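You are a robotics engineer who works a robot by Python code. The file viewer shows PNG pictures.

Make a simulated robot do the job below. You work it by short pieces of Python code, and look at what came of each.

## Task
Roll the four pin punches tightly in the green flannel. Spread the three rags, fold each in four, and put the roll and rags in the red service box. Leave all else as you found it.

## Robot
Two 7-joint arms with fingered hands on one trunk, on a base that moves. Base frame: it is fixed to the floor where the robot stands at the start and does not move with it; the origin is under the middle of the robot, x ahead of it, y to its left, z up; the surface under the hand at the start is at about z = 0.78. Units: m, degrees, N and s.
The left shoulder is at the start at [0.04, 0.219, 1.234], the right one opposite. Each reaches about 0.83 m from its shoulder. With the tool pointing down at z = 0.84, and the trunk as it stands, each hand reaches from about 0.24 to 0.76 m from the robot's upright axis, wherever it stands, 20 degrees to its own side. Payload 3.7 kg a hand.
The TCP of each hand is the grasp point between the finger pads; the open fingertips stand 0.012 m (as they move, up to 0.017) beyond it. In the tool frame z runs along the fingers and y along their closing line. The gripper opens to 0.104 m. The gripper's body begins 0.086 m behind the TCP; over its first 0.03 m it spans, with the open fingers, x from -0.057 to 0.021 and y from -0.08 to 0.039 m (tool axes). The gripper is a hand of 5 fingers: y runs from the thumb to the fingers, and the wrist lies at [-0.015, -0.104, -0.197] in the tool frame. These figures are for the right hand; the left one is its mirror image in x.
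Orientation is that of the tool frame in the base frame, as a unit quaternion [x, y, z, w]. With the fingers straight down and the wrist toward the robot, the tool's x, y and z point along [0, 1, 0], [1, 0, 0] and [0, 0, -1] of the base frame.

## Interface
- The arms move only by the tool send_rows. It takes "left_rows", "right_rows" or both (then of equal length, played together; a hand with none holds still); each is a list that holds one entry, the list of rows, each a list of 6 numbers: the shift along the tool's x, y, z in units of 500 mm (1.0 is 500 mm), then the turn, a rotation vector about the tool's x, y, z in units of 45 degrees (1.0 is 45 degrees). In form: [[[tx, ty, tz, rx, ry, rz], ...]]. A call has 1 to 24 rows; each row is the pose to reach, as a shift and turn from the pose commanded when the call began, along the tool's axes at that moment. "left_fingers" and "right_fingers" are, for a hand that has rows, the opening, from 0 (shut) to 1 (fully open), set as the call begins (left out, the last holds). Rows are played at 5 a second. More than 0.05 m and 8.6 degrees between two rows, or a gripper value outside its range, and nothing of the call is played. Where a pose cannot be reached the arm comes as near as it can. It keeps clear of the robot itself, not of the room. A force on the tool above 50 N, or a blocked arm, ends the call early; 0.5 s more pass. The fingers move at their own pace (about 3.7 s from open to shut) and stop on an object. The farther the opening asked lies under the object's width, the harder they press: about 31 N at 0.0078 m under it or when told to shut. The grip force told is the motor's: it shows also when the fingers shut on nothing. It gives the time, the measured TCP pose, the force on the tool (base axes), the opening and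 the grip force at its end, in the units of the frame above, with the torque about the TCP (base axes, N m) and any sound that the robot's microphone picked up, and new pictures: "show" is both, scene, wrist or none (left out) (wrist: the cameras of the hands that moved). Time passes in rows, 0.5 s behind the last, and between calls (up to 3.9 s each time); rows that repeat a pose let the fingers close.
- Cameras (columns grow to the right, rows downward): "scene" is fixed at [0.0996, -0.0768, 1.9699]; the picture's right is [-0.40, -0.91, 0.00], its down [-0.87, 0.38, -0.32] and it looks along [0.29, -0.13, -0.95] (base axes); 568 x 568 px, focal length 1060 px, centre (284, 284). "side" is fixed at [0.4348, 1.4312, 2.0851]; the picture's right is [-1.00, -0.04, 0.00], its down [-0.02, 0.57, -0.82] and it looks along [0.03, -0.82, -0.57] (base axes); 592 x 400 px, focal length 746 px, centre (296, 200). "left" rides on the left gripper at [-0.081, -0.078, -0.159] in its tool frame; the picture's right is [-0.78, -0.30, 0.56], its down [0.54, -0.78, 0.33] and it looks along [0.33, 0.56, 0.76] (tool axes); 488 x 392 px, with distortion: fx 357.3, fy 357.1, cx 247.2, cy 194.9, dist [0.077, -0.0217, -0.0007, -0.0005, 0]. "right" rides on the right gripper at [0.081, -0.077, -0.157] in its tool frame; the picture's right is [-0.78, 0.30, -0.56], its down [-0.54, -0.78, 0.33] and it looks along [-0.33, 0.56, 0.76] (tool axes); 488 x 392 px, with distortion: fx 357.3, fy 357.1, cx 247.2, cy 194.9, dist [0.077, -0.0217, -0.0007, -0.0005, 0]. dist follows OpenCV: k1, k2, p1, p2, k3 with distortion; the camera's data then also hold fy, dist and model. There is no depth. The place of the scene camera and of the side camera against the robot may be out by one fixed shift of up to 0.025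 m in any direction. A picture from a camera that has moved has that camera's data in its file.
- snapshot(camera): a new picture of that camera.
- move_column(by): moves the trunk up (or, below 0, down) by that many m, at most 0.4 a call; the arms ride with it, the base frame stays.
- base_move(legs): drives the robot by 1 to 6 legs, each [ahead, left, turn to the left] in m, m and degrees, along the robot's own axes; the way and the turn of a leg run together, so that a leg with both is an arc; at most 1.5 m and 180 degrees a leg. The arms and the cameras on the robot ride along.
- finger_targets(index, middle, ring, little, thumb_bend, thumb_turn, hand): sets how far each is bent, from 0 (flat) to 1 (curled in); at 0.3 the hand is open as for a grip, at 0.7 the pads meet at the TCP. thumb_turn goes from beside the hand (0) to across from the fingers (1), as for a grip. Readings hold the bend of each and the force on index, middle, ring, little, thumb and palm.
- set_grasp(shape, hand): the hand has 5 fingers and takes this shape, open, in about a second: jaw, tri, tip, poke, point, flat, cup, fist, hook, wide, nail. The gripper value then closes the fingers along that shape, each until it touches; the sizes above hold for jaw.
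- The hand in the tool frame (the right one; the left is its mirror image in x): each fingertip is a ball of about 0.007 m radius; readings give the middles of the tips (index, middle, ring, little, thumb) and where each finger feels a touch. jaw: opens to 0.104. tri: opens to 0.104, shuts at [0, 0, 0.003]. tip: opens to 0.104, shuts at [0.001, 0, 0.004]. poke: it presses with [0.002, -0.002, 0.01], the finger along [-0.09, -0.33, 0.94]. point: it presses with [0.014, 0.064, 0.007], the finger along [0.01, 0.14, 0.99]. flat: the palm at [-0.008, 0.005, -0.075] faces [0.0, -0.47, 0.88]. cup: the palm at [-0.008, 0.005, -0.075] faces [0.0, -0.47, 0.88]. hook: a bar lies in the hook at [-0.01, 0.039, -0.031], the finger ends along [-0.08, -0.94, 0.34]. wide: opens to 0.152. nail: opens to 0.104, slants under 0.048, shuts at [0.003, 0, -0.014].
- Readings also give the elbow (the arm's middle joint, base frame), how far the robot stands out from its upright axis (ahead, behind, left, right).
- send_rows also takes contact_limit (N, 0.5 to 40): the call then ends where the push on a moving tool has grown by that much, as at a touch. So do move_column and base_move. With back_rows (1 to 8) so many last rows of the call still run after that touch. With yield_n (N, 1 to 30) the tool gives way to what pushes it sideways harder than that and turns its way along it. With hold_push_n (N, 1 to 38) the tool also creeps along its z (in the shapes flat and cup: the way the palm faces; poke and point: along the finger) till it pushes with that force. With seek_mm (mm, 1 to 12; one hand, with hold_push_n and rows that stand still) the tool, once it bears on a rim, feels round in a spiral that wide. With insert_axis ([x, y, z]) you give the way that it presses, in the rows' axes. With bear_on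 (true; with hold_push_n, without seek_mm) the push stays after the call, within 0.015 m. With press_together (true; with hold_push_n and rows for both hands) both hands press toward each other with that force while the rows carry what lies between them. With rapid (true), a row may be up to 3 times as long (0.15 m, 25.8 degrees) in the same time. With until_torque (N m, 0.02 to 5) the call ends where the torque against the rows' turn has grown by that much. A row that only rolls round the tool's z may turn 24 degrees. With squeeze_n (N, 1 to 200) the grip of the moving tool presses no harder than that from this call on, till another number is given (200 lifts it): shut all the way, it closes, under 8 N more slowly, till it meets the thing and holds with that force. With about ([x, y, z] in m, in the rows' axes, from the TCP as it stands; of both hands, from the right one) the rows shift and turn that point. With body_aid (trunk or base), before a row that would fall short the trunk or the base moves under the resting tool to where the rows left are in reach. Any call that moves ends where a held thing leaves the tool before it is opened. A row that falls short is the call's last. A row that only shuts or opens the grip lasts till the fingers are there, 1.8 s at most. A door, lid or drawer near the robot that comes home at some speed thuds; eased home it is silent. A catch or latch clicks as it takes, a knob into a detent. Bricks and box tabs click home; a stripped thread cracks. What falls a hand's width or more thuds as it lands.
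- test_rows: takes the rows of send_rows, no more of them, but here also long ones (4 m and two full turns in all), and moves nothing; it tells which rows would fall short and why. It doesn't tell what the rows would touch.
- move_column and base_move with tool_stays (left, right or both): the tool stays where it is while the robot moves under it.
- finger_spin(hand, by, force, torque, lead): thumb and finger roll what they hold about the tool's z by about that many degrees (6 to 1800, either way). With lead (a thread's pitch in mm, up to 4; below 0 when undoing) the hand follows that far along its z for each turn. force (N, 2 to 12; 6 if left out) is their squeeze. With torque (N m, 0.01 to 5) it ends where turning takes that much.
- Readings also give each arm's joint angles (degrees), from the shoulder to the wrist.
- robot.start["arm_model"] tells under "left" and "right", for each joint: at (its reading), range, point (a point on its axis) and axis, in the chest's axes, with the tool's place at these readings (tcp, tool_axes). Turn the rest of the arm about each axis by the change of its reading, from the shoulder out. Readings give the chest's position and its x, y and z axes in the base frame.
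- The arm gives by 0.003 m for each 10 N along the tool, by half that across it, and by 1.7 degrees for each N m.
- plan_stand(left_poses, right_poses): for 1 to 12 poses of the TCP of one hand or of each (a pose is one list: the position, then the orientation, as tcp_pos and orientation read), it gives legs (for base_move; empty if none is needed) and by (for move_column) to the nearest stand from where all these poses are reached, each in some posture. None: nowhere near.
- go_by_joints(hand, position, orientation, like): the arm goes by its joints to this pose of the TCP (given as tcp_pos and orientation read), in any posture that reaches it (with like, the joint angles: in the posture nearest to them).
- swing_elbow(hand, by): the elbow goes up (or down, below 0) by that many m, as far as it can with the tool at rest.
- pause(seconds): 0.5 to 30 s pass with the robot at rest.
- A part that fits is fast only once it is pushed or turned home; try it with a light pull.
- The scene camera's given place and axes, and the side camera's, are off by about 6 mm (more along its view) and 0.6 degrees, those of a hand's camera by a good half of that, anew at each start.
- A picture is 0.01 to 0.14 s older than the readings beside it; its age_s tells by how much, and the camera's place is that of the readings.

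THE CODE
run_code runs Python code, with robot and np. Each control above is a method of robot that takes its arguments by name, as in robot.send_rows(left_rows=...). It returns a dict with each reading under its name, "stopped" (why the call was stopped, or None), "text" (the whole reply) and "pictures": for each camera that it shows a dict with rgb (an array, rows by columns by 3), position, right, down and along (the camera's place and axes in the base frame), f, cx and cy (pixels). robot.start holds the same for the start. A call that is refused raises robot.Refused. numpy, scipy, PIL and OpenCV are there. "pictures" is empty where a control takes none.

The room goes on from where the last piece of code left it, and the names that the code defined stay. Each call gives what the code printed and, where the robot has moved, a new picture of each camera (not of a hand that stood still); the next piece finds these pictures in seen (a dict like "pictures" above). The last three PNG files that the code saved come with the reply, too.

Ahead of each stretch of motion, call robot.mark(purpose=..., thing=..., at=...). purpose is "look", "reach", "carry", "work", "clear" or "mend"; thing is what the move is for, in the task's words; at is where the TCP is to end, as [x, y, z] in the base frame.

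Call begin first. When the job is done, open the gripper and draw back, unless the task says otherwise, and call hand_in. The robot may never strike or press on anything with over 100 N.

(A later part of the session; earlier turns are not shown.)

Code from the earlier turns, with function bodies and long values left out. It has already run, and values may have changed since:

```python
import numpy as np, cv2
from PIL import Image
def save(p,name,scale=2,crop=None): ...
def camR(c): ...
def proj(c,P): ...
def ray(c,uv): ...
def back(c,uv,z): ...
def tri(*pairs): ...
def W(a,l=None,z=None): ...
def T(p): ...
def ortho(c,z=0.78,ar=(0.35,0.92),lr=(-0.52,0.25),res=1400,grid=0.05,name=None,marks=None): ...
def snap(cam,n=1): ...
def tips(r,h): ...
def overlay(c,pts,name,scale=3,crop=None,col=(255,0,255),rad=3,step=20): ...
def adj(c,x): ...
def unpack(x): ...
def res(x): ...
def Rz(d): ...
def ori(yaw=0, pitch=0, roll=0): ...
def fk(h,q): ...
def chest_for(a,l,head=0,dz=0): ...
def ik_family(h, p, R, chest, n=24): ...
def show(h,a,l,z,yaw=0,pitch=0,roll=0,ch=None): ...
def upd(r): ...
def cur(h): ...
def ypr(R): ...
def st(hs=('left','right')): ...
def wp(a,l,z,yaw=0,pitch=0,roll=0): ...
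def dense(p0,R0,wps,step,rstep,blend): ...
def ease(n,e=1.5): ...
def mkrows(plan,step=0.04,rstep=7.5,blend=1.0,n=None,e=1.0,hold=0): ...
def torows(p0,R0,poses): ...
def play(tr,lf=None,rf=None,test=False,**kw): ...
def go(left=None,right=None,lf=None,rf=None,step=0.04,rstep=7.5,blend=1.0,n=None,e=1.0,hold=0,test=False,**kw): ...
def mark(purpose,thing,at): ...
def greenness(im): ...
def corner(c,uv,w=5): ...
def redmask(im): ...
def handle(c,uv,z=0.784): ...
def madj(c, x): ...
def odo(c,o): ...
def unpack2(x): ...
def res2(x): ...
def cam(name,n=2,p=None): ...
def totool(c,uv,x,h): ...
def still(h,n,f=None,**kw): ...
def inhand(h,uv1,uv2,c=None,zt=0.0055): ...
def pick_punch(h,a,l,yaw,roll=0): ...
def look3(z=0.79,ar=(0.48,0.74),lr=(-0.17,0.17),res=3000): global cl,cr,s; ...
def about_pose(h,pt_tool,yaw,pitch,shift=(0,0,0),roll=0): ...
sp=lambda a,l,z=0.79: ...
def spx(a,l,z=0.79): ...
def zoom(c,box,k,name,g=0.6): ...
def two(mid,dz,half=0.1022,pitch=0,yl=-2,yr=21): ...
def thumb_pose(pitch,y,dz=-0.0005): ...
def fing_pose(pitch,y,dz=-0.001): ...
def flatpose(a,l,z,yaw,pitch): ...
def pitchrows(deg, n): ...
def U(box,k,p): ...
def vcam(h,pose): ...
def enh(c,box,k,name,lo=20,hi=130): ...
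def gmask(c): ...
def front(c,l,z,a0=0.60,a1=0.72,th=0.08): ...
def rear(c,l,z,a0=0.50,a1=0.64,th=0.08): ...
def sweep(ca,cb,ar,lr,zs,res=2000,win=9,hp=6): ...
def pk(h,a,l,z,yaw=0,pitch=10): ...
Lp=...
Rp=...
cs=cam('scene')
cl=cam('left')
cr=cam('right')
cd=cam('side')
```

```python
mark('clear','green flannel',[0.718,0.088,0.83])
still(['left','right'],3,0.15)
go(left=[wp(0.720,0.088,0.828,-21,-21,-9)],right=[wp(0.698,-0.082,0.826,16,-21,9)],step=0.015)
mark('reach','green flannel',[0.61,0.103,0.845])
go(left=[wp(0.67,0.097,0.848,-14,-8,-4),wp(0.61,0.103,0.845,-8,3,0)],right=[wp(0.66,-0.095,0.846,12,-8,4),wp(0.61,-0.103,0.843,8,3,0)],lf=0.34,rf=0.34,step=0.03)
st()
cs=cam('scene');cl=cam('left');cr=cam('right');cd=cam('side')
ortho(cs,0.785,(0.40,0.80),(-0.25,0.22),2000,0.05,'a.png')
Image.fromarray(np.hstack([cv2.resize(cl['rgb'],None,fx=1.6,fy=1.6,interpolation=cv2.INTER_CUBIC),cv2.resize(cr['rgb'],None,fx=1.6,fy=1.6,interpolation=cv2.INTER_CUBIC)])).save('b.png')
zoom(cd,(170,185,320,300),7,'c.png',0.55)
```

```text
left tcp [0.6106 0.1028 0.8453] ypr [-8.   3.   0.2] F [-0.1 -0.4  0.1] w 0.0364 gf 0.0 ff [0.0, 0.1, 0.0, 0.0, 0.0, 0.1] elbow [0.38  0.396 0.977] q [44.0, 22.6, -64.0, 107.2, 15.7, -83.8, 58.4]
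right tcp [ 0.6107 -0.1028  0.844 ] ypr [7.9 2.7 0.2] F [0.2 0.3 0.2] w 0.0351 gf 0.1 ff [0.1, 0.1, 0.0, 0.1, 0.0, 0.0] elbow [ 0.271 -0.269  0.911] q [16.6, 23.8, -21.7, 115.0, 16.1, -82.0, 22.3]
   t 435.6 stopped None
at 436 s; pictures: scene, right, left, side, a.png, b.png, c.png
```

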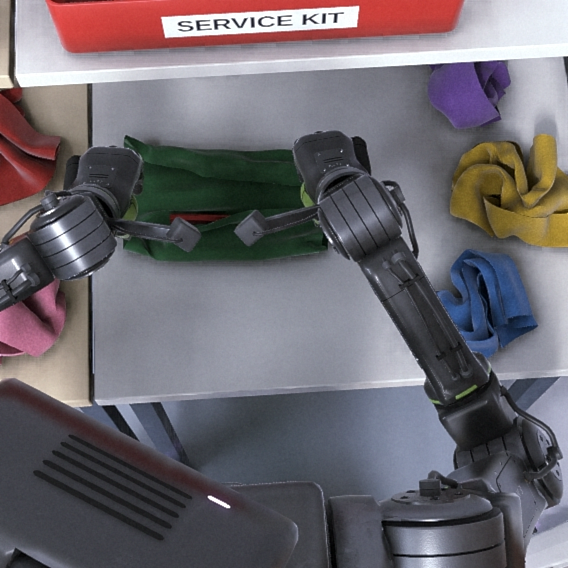

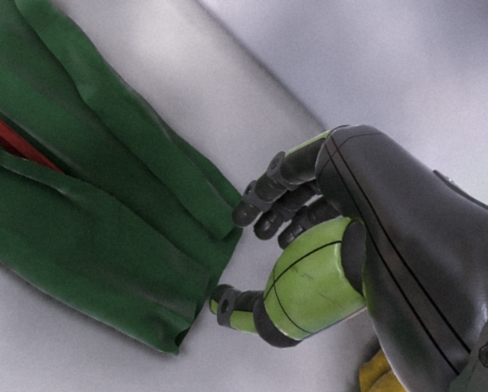

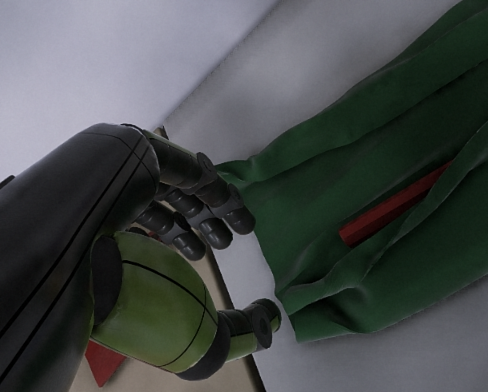

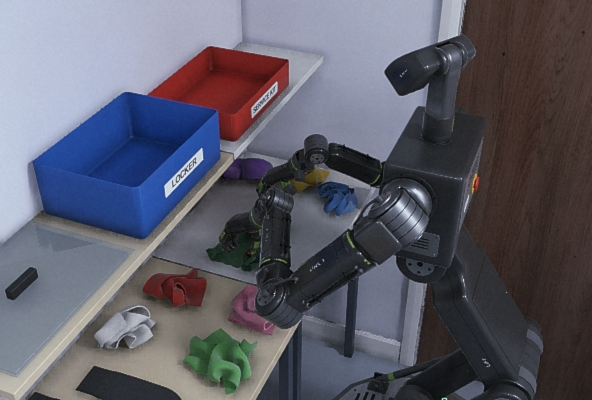

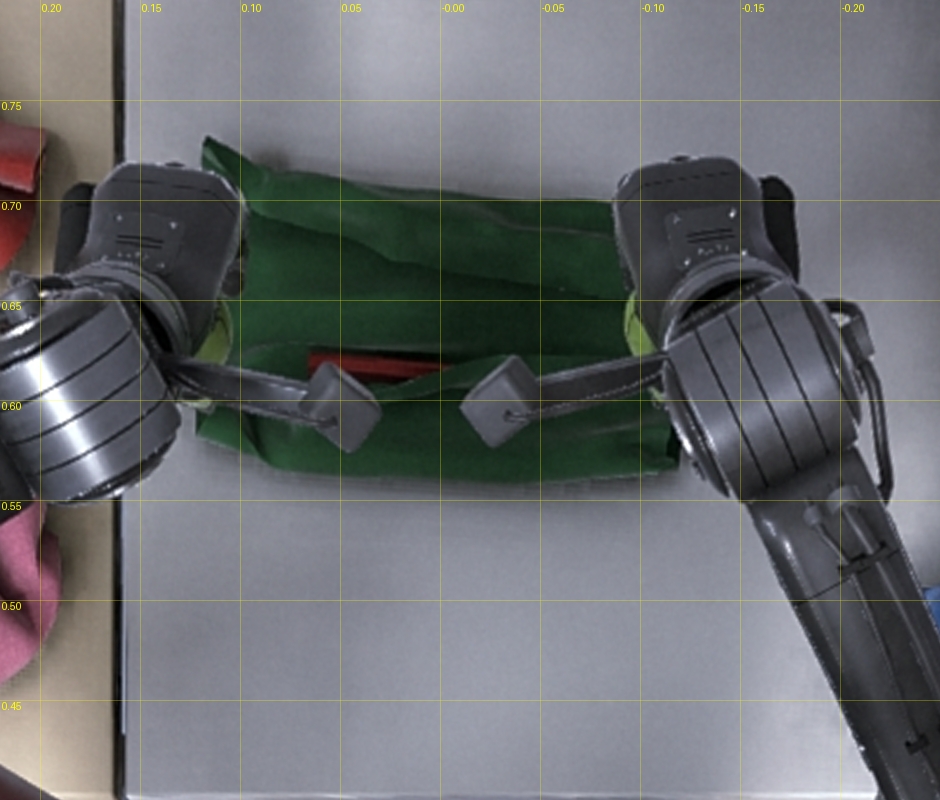

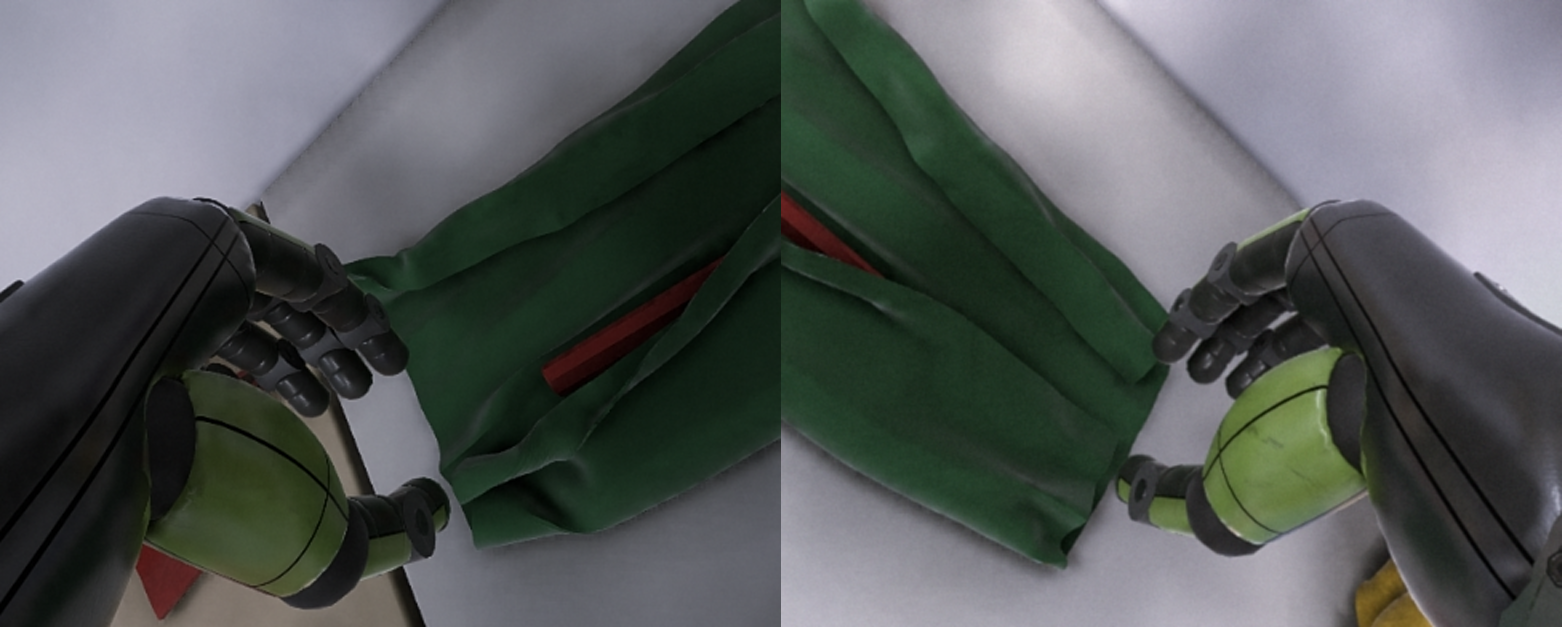

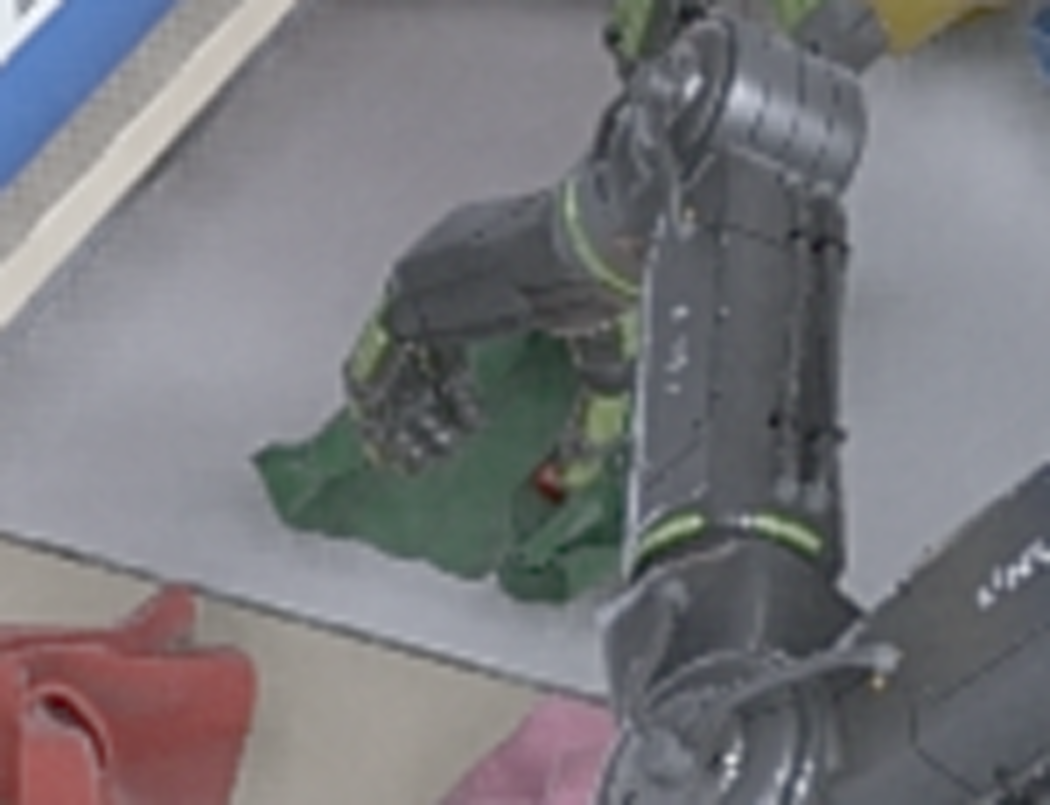

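```python
cl=cam('left',4);cr=cam('right',4)
enh(cl,(255,170,488,360),5,'a.png',0,90)
enh(cr,(0,130,260,370),4,'b.png',0,110)
cd=cam('side',4)
enh(cd,(200,235,275,280),14,'c.png',10,130)
```

```text
at 436 s; pictures: a.png, b.png, c.png
```

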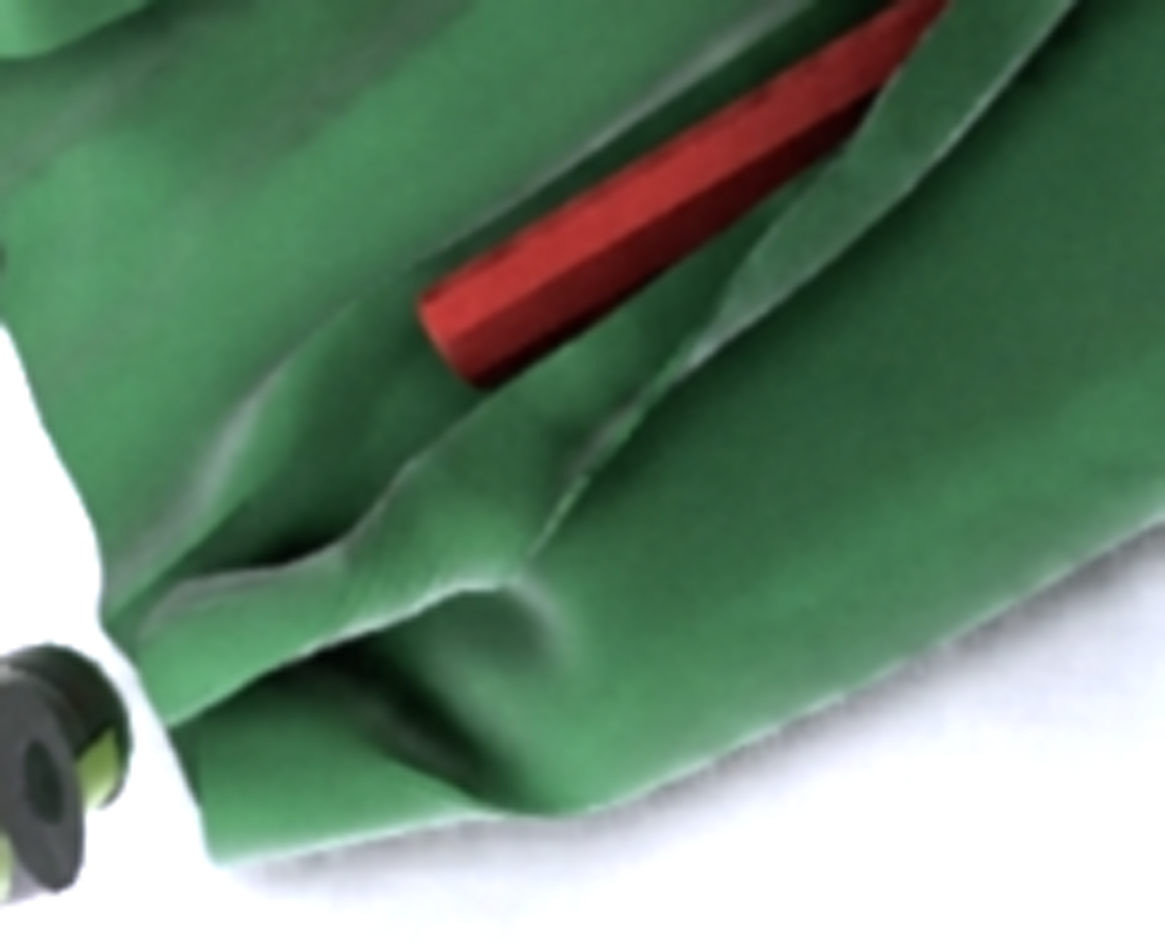

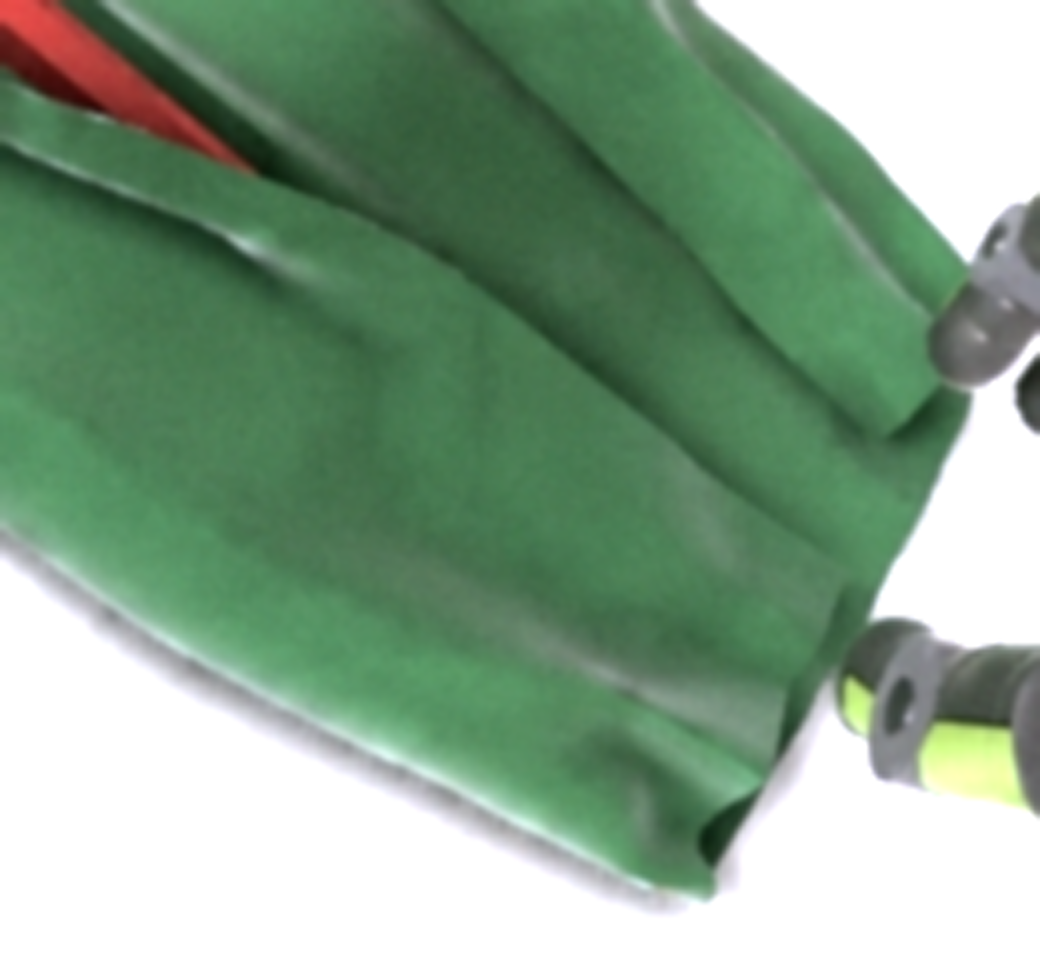

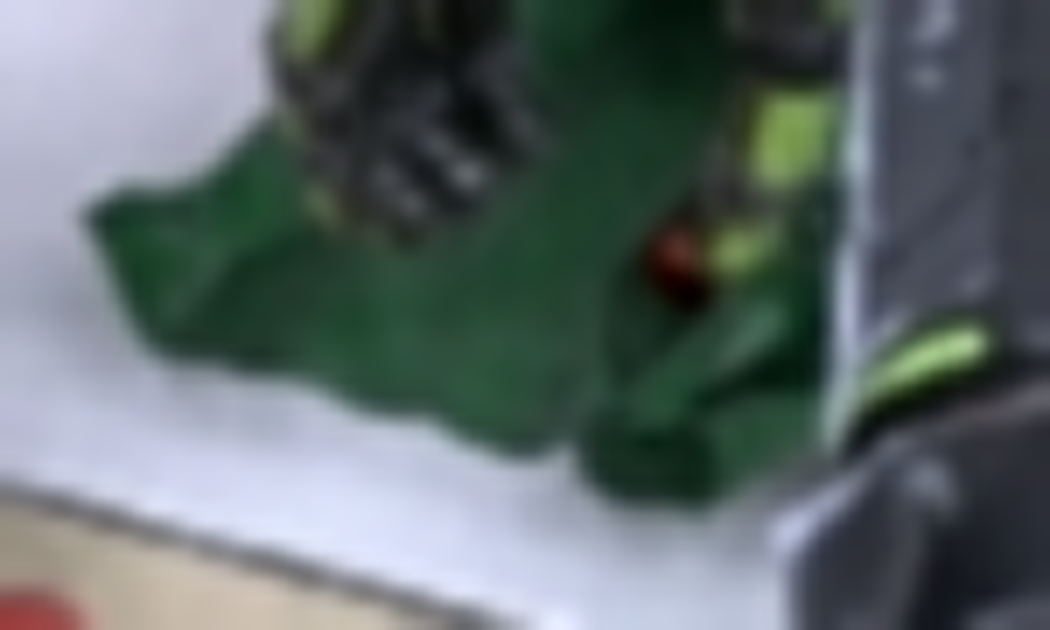

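```python
def UL(x,y): return (255+x/5,170+y/5)
def UR(x,y): return (0+x/4,130+y/4)
def US(x,y): return (200+x/14,235+y/14)
print('peak',tri((cl,UL(525,578)),(cd,US(780,315))))
print('butt',tri((cl,UL(440,330)),(cd,US(680,268))))
print('corner strip',tri((cl,UL(170,722)),(cd,US(660,425))))
print('rear corner',tri((cl,UL(212,860)),(cd,US(715,480))))
for nm,p in [('peak',(525,578)),('strip corner',(170,722)),('strip front l',(145,635)),('strip front',(340,545)),('strip front2',(480,400)),('rear corner',(212,860)),('base ridge edge',(105,615)),('base ridge',(260,400)),('butt top',(420,305)),('butt rear',(480,385))]:
    print(nm,[T(back(cl,UL(*p),z)).round(4)[:2] for z in (0.782,0.79,0.80,0.81)])
for nm,p in [('flap corner',(850,578)),('flap edge',(700,465)),('flap edge',(470,275)),('rear corner',(710,890)),('hem corner',(888,435)),('hem edge',(740,305))]:
    print(nm,[T(back(cr,UR(*p),z)).round(4)[:2] for z in (0.780,0.785,0.79,0.80)])
ortho(cl,0.788,(0.54,0.74),(-0.02,0.15),5000,0.01,'a.png')
ortho(cr,0.783,(0.54,0.74),(-0.15,0.02),5000,0.01,'b.png')
for n in 'ab':
    im=np.array(Image.open(n+'.png')).astype(np.float32)/255
    Image.fromarray((np.clip(im*2.0,0,1)**0.85*255).astype(np.uint8)).save(n+'.png')
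```

```text
peak (array([ 0.577 , -0.1387,  0.7878]), [0.0016749059135880327, 0.001674905913588006])
butt (array([ 0.6004, -0.1568,  0.7857]), [0.0011379307182278746, 0.0011379307182278332])
corner strip (array([ 0.5983, -0.0995,  0.7933]), [4.17285802045436e-05, 4.172858020452801e-05])
rear corner (array([ 0.5871, -0.0898,  0.7882]), [0.00011926234286405618, 0.00011926234286412202])
peak [array([0.5895, 0.0708]), array([0.5868, 0.0693]), array([0.5833, 0.0674]), array([0.5799, 0.0656])]
strip corner [array([0.6002, 0.119 ]), array([0.5971, 0.1157]), array([0.5931, 0.1115]), array([0.5891, 0.1074])]
strip front l [array([0.6115, 0.1167]), array([0.6079, 0.1135]), array([0.6034, 0.1094]), array([0.5989, 0.1054])]
strip front [array([0.6057, 0.0878]), array([0.6023, 0.0856]), array([0.5981, 0.0829]), array([0.5939, 0.0802])]
strip front2 [array([0.6101, 0.063 ]), array([0.6065, 0.0618]), array([0.6021, 0.0603]), array([0.5977, 0.0587])]
rear corner [array([0.5836, 0.1221]), array([0.5811, 0.1187]), array([0.5779, 0.1144]), array([0.5747, 0.11  ])]
base ridge edge [array([0.617 , 0.1206]), array([0.6132, 0.1172]), array([0.6085, 0.1129]), array([0.6037, 0.1087])]
base ridge [array([0.6281, 0.0868]), array([0.6239, 0.0847]), array([0.6186, 0.082 ]), array([0.6133, 0.0794])]
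butt top [array([0.625 , 0.0621]), array([0.6209, 0.0609]), array([0.6158, 0.0595]), array([0.6106, 0.058 ])]
butt rear [array([0.6116, 0.0619]), array([0.608 , 0.0607]), array([0.6035, 0.0593]), array([0.599 , 0.0578])]
flap corner [array([ 0.623 , -0.1182]), array([ 0.6205, -0.1164]), array([ 0.6179, -0.1145]), array([ 0.6128, -0.1108])]
flap edge [array([ 0.6232, -0.0843]), array([ 0.6206, -0.0832]), array([ 0.618 , -0.0822]), array([ 0.6129, -0.08  ])]
flap edge [array([ 0.6261, -0.0352]), array([ 0.6234, -0.0352]), array([ 0.6208, -0.0352]), array([ 0.6155, -0.0353])]
rear corner [array([ 0.5681, -0.1212]), array([ 0.5668, -0.1193]), array([ 0.5654, -0.1174]), array([ 0.5628, -0.1136])]
hem corner [array([ 0.6513, -0.1118]), array([ 0.6481, -0.1101]), array([ 0.6449, -0.1084]), array([ 0.6385, -0.105 ])]
hem edge [array([ 0.6536, -0.0745]), array([ 0.6504, -0.0737]), array([ 0.6471, -0.0728]), array([ 0.6406, -0.0711])]
at 436 s; pictures: a.png, b.png
```

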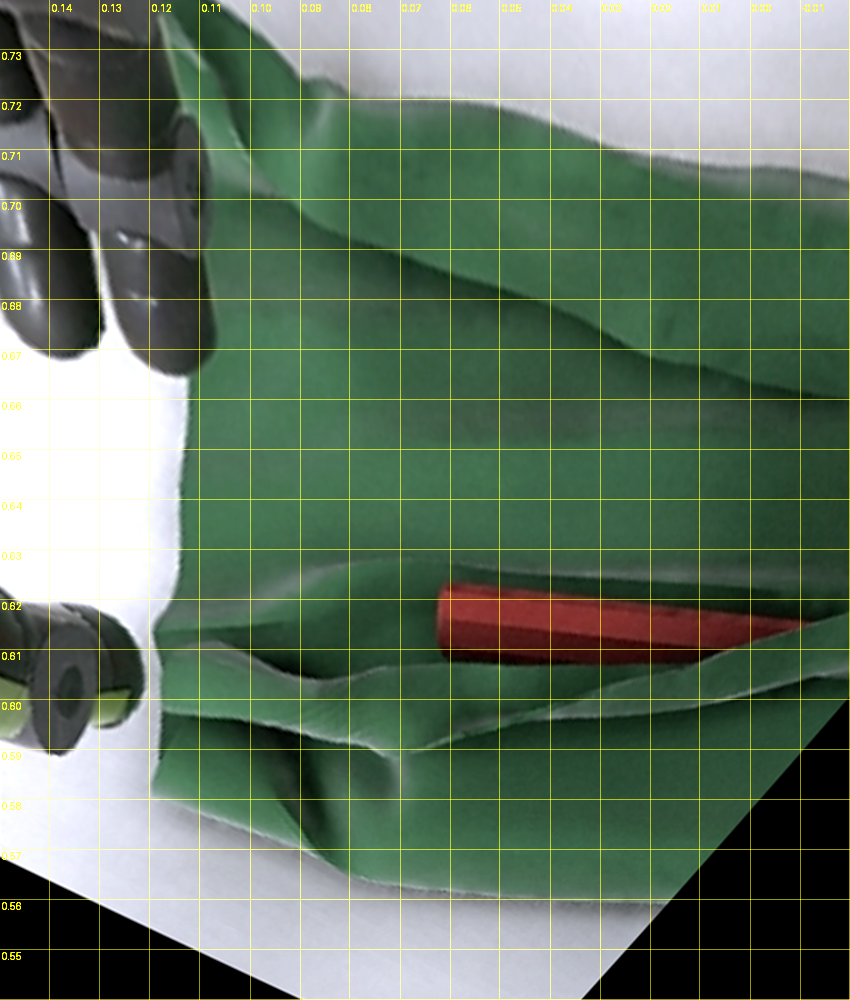

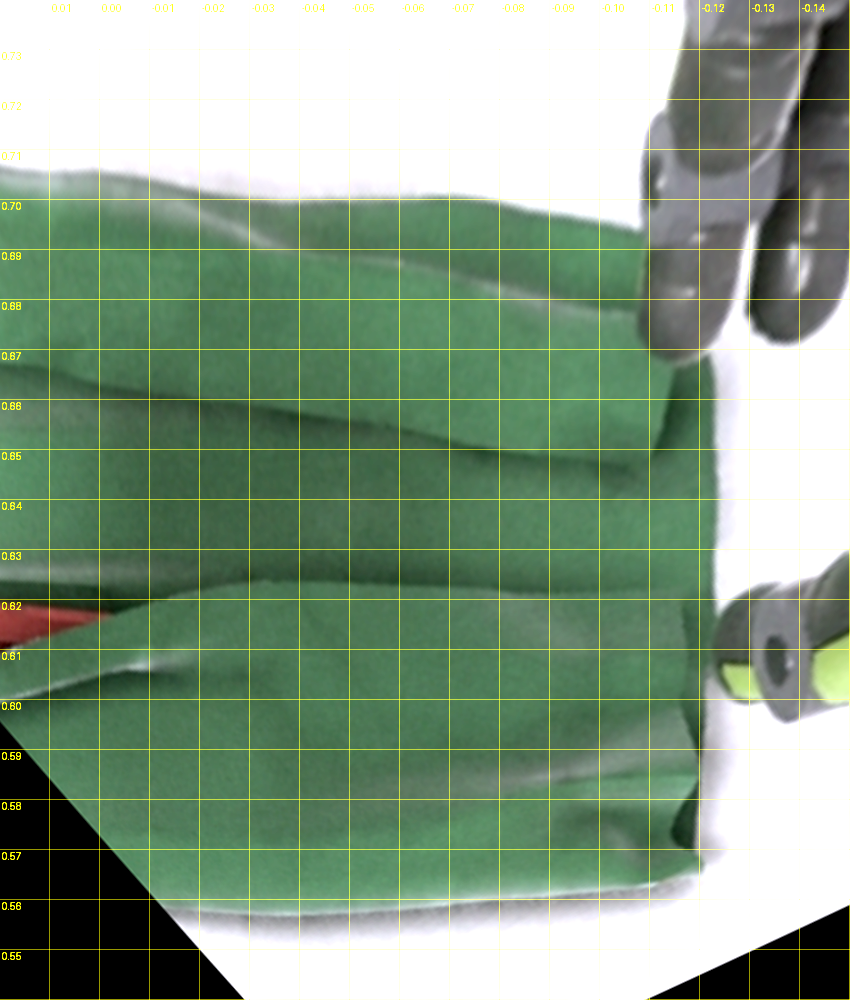

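```python
def th(a,l,z,yaw,pitch,w,roll=0):
    R=ori(yaw,pitch,roll);return (W(a,l,z)-R@np.array([0,-(0.008+w/2),0.002]),R)
wl=0.030
Lp=[th(0.586,0.040,0.826,-30,3,wl),th(0.589,0.035,0.8095,-30,3,wl)+(0.008,),th(0.604,0.045,0.809,-27,3,wl)+(0.008,),th(0.606,0.070,0.808,-19,3,wl)+(0.010,),th(0.607,0.090,0.803,-12,3,wl)+(0.010,),th(0.606,0.100,0.798,-9,3,wl)+(0.006,)]
Rp=[th(0.60,-0.112,0.842,10,3,0.022),th(0.602,-0.112,0.84,10,3,0.022),th(0.603,-0.112,0.835,10,3,0.022),th(0.603,-0.106,0.82,9,2,0.022),th(0.603,-0.103,0.803,8,1,0.022),th(0.603,-0.102,0.795,8,1,0.022)]
for (pl,Rl,*_),(pr,Rr,*_) in zip(Lp,Rp):
    print(T(pl).round(3),T(pl+Rl@np.array([-0.081,-0.078,-0.159])).round(3),T(pr+Rr@np.array([0.081,-0.077,-0.157])).round(3))
mark('reach','green flannel',list(T(Lp[-1][0])))
go(left=Lp,right=Rp,lf=0.28,rf=0.21,step=0.02)
st()
cs=cam('scene');cl=cam('left',3);cr=cam('right',3);cd=cam('side')
enh(cl,(200,130,488,392),4,'a.png',0,90)
enh(cr,(0,130,300,392),4,'b.png',0,110)
enh(cd,(200,235,275,280),14,'c.png',10,130)
```

```text
[0.606 0.029 0.829] [0.491 0.002 0.984] [ 0.521 -0.044  0.998]
[0.609 0.024 0.813] [ 0.494 -0.003  0.967] [ 0.523 -0.044  0.996]
[0.624 0.035 0.812] [0.511 0.002 0.967] [ 0.524 -0.044  0.991]
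[0.628 0.063 0.811] [0.52  0.014 0.966] [ 0.528 -0.036  0.977]
[0.629 0.085 0.806] [0.528 0.024 0.961] [ 0.532 -0.031  0.961]
[0.629 0.096 0.801] [0.531 0.03  0.956] [ 0.532 -0.03   0.953]
left tcp [0.629  0.0963 0.8011] ypr [-9.3  3.  -0. ] F [ 0.1 -0.3  0.2] w 0.0283 gf 0.0 ff [0.1, 0.1, 0.1, 0.1, 0.1, 0.1] elbow [0.374 0.386 0.967] q [41.9, 20.8, -65.2, 98.3, 13.4, -74.7, 56.7]
right tcp [ 0.6212 -0.0992  0.7967] ypr [ 7.9  1.  -0.1] F [-0.1  0.6  0. ] w 0.0213 gf 0.0 ff [0.0, 0.0, 0.0, 0.0, 0.0, 0.0] elbow [ 0.268 -0.26   0.905] q [15.7, 22.0, -23.6, 106.9, 14.0, -75.4, 21.3]
   t 440.2 stopped None
at 440 s; pictures: scene, right, left, side, a.png, b.png, c.png
```

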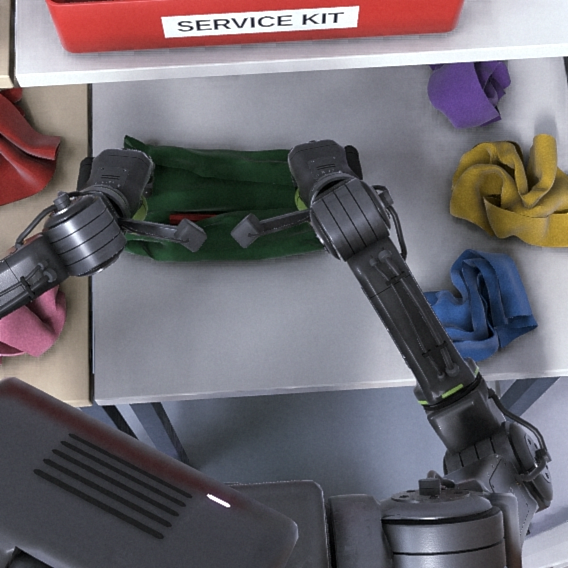

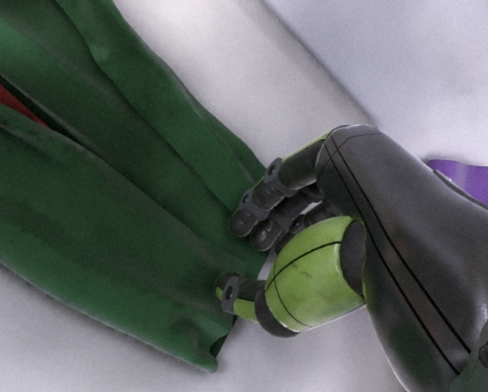

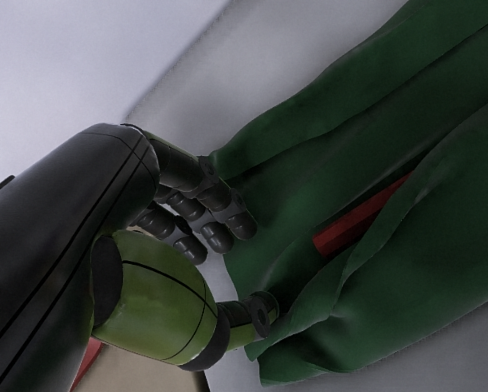

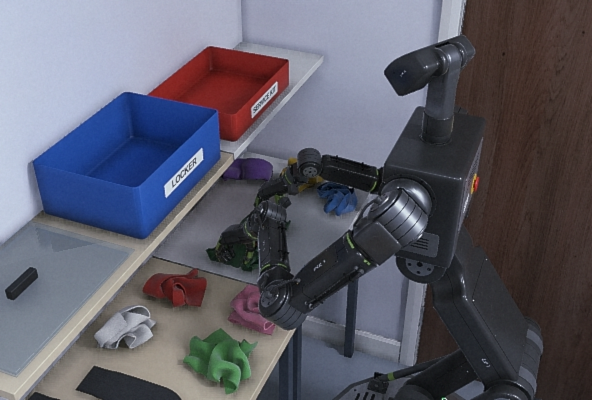

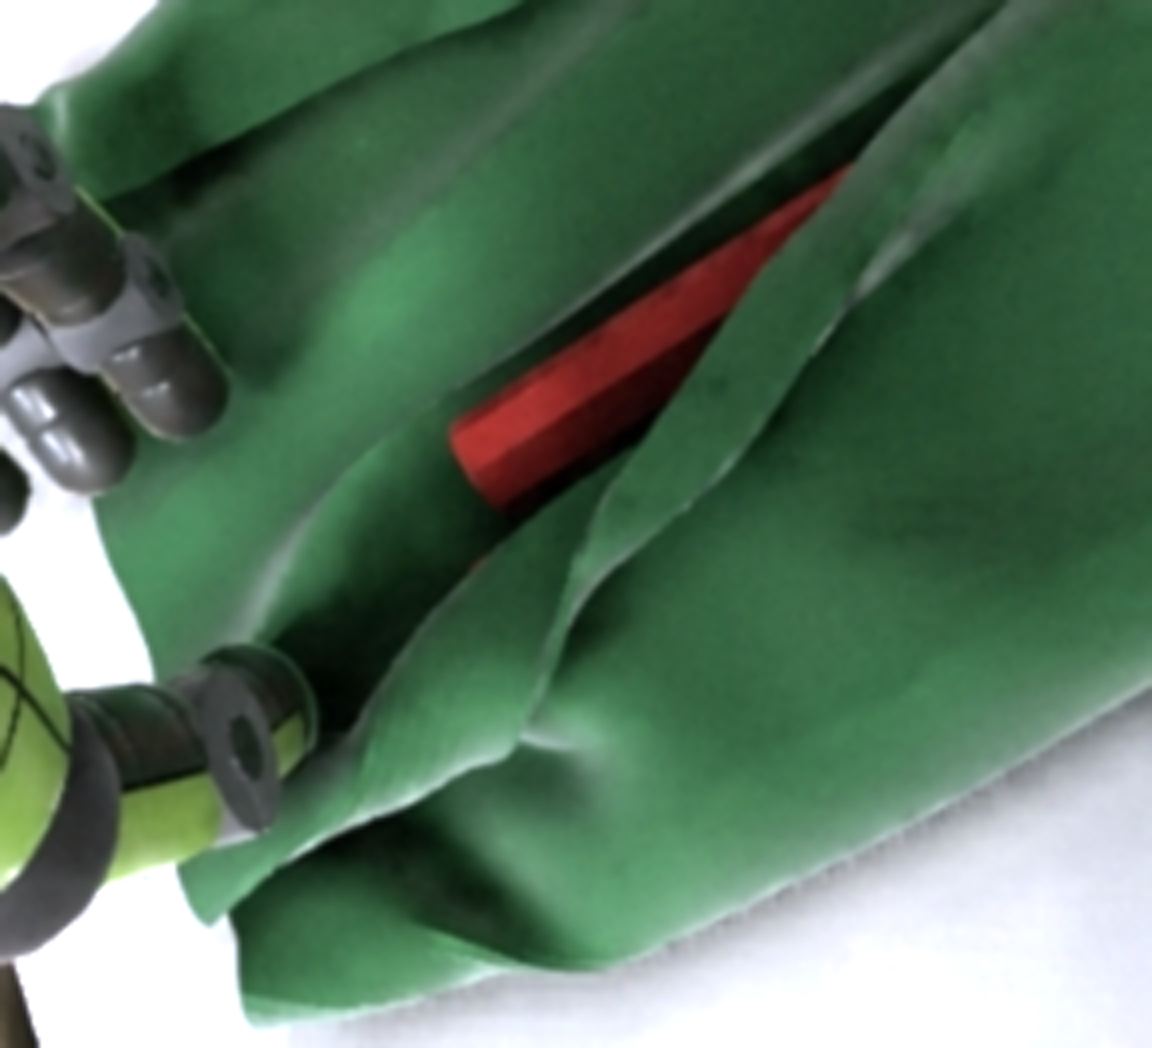

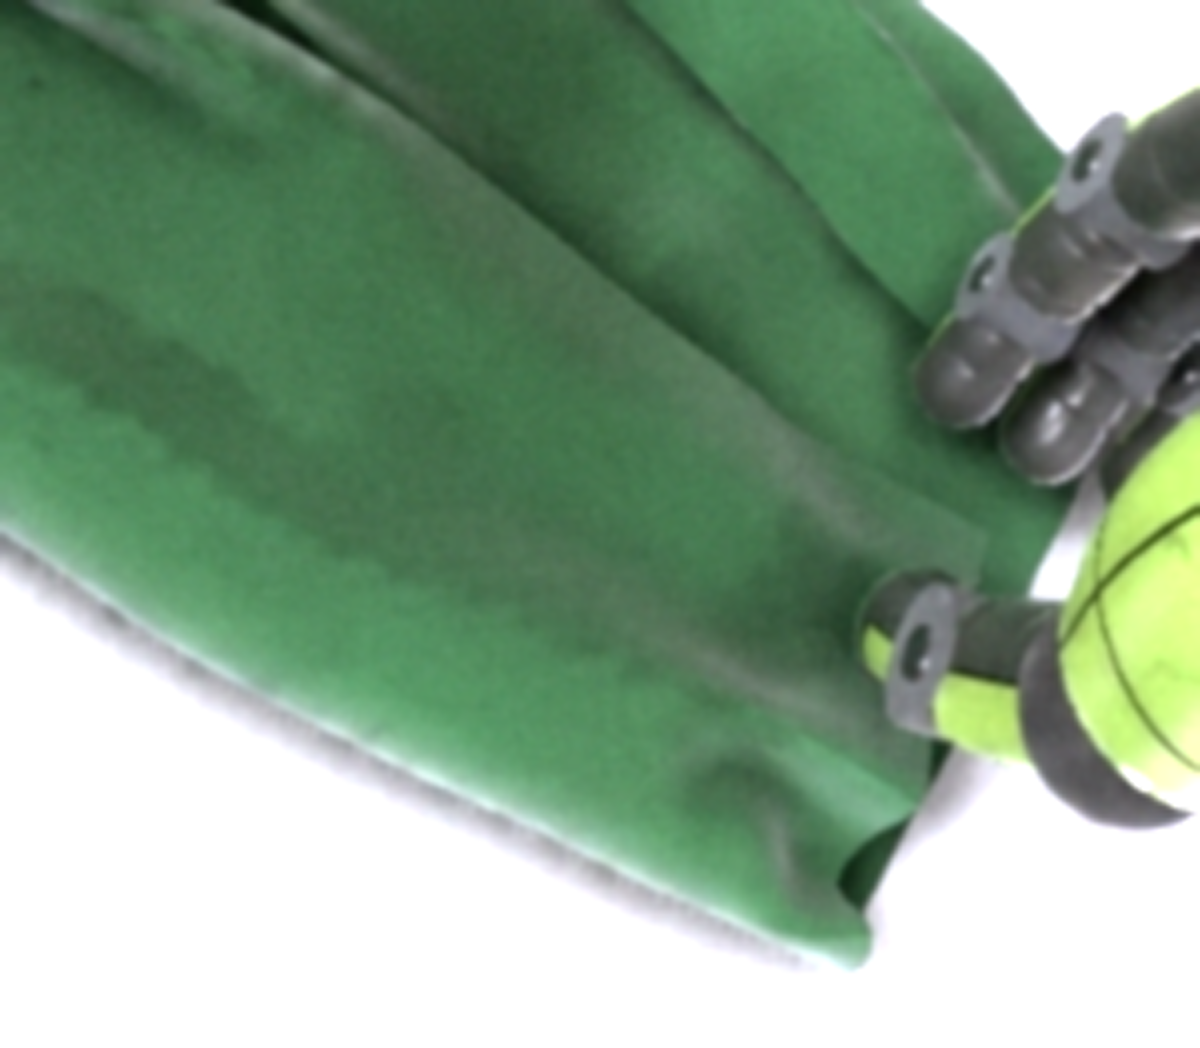

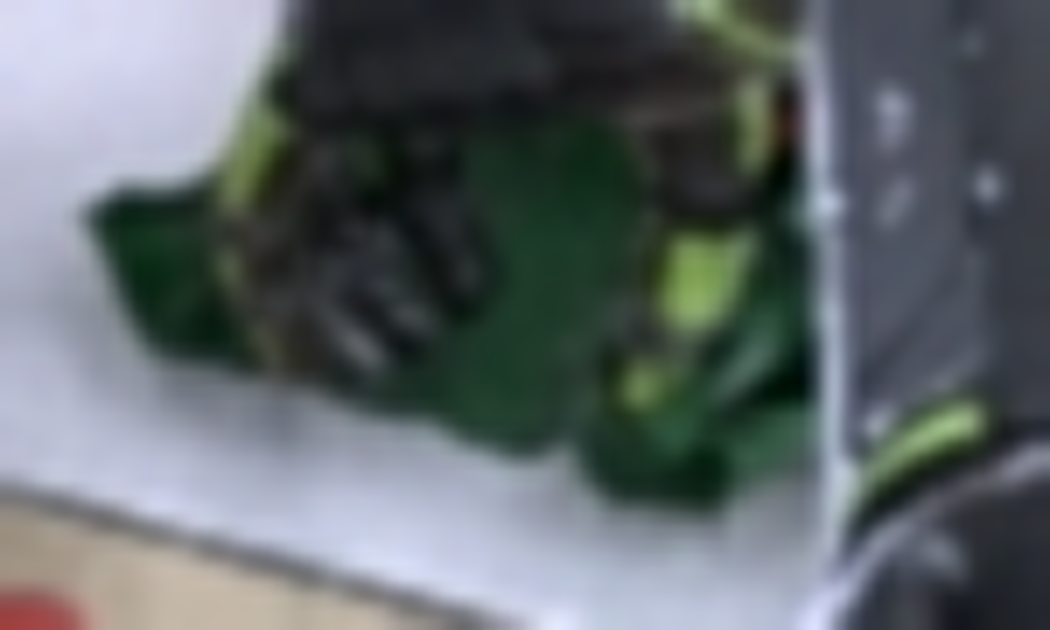

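```python
wl=0.0283
Lp=[th(0.603,0.099,0.813,-9,5,wl),th(0.582,0.096,0.813,-9,6,wl),th(0.578,0.094,0.803,-9,6,wl)+(0.006,),th(0.580,0.093,0.7955,-9,6,wl)+(0.004,),th(0.610,0.095,0.7955,-9,6,wl)+(0.005,)]
print([T(p[0]).round(4) for p in Lp])
mark('work','green flannel',list(T(Lp[-1][0])))
go(left=Lp,step=0.015)
st('left')
cs=cam('scene');cl=cam('left',3);cr=cam('right',3);cd=cam('side')
enh(cl,(200,130,488,392),4,'a.png',0,90)
ortho(cs,0.785,(0.50,0.78),(-0.17,0.18),3000,0.05,'b.png')
enh(cd,(200,235,275,280),14,'c.png',10,130)
```

```text
[array([0.6246, 0.0956, 0.8169]), array([0.6036, 0.0926, 0.8173]), array([0.5996, 0.0906, 0.8073]), array([0.6016, 0.0896, 0.7998]), array([0.6316, 0.0916, 0.7998])]
left tcp [0.631  0.0915 0.7993] ypr [-8.9  6.1 -0.1] F [-0.1 -0.3  0.1] w 0.0294 gf 0.1 ff [0.0, 0.0, 0.0, 0.0, 0.1, 0.0] elbow [0.371 0.385 0.963] q [40.9, 20.6, -66.2, 98.5, 9.3, -73.1, 58.9]
   t 443.3 stopped None
at 443 s; pictures: scene, left, side, a.png, b.png, c.png
```

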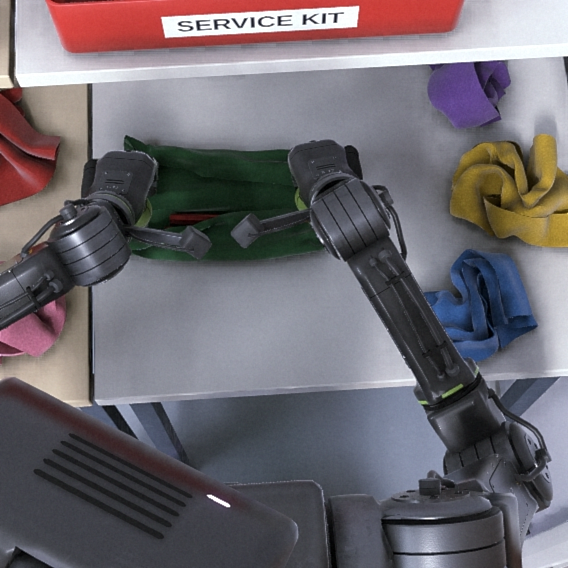

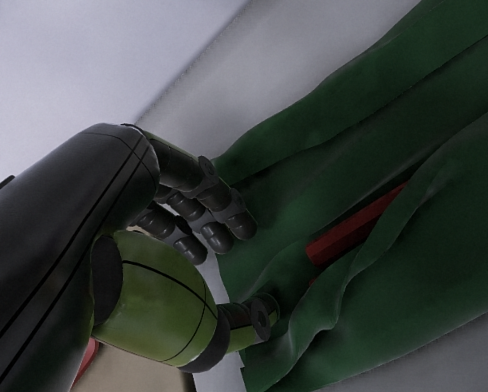

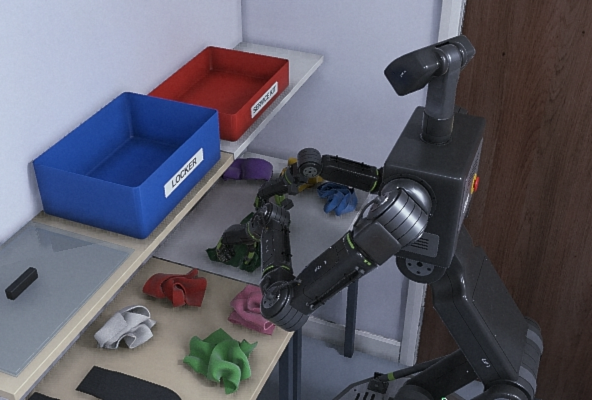

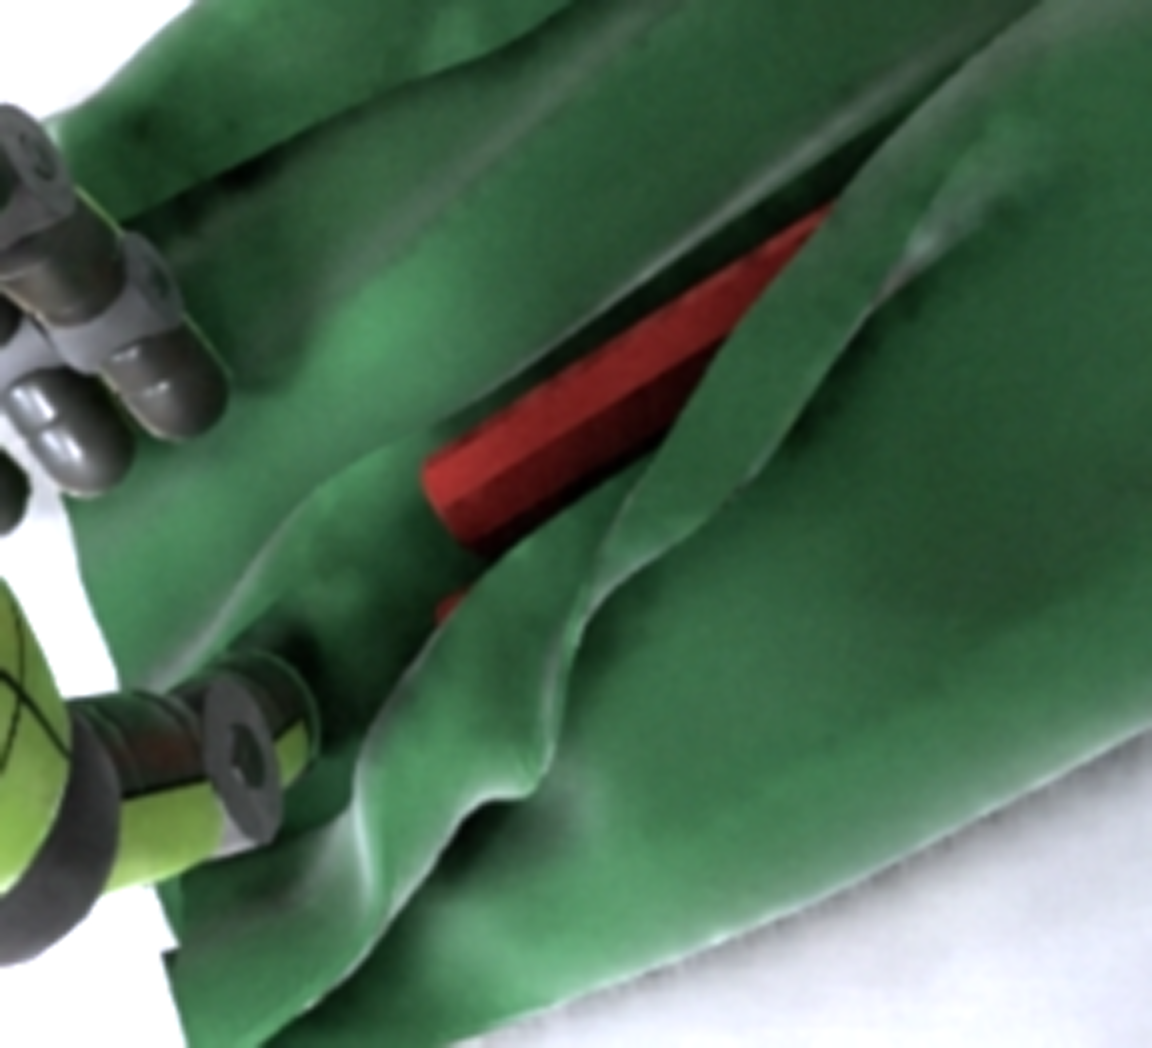

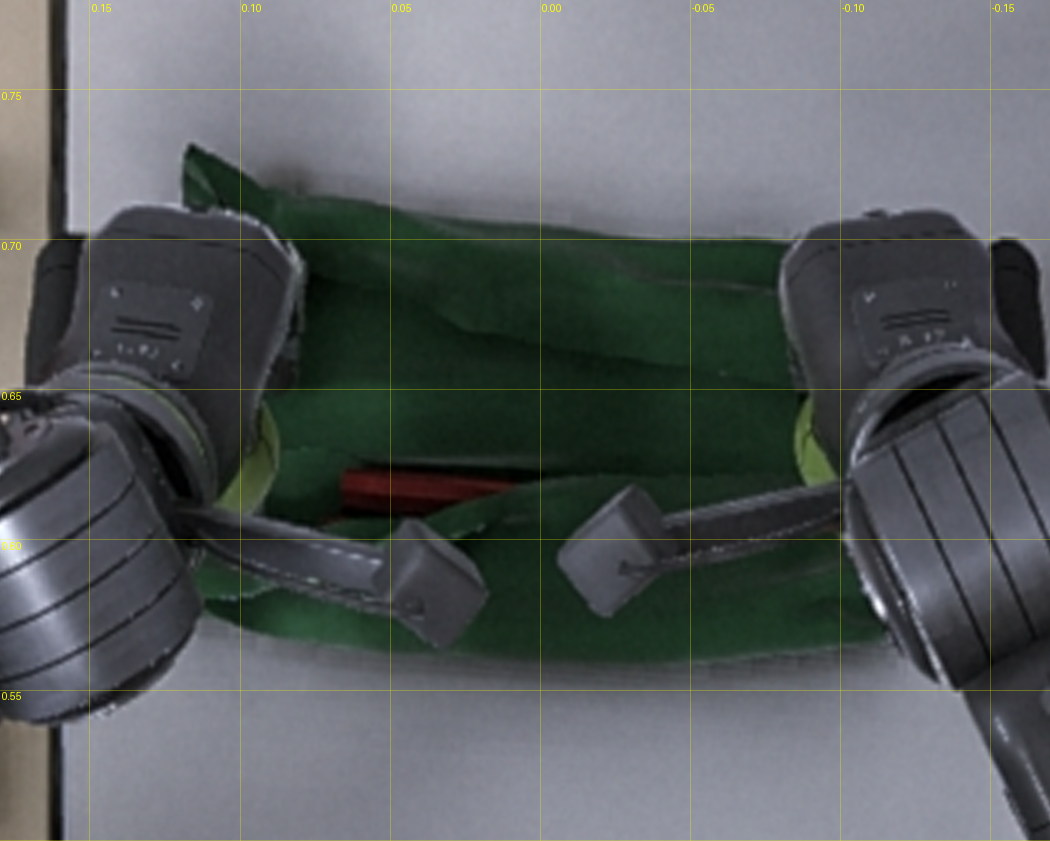

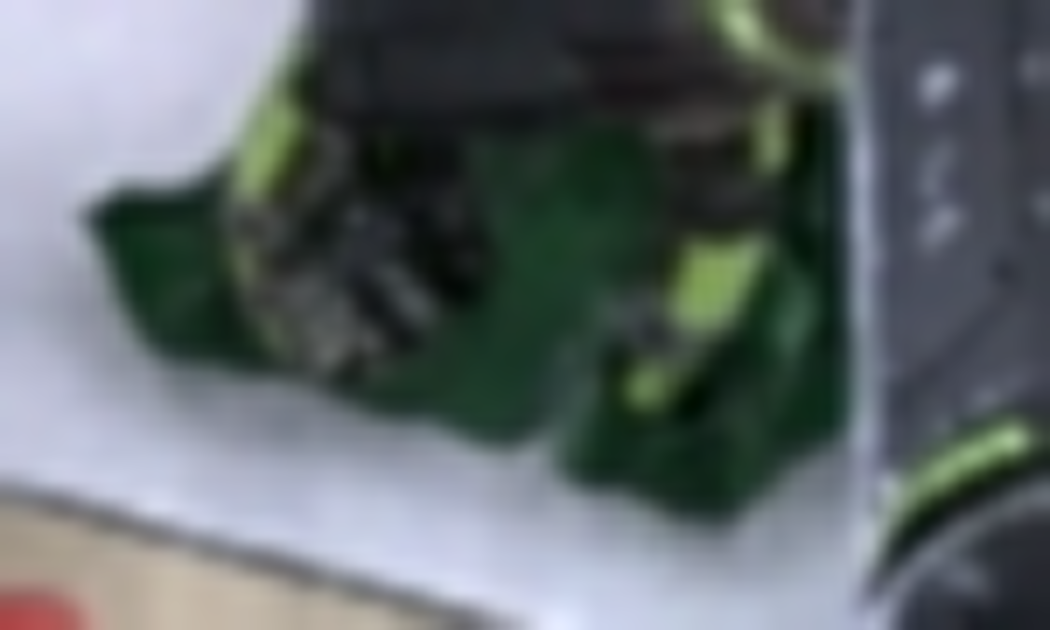

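```python
cl=cam('left',5);cd=cam('side',6);cs=cam('scene',4)
enh(cl,(220,260,380,392),7,'a.png',0,80)
enh(cd,(225,245,265,280),26,'b.png',5,100)
ortho(cs,0.79,(0.55,0.66),(0.0,0.14),7000,0.01,'c.png')
im=np.array(Image.open('c.png')).astype(np.float32)/255
Image.fromarray((np.clip(im*2.0,0,1)**0.85*255).astype(np.uint8)).save('c.png')
```

```text
at 443 s; pictures: a.png, b.png, c.png
```

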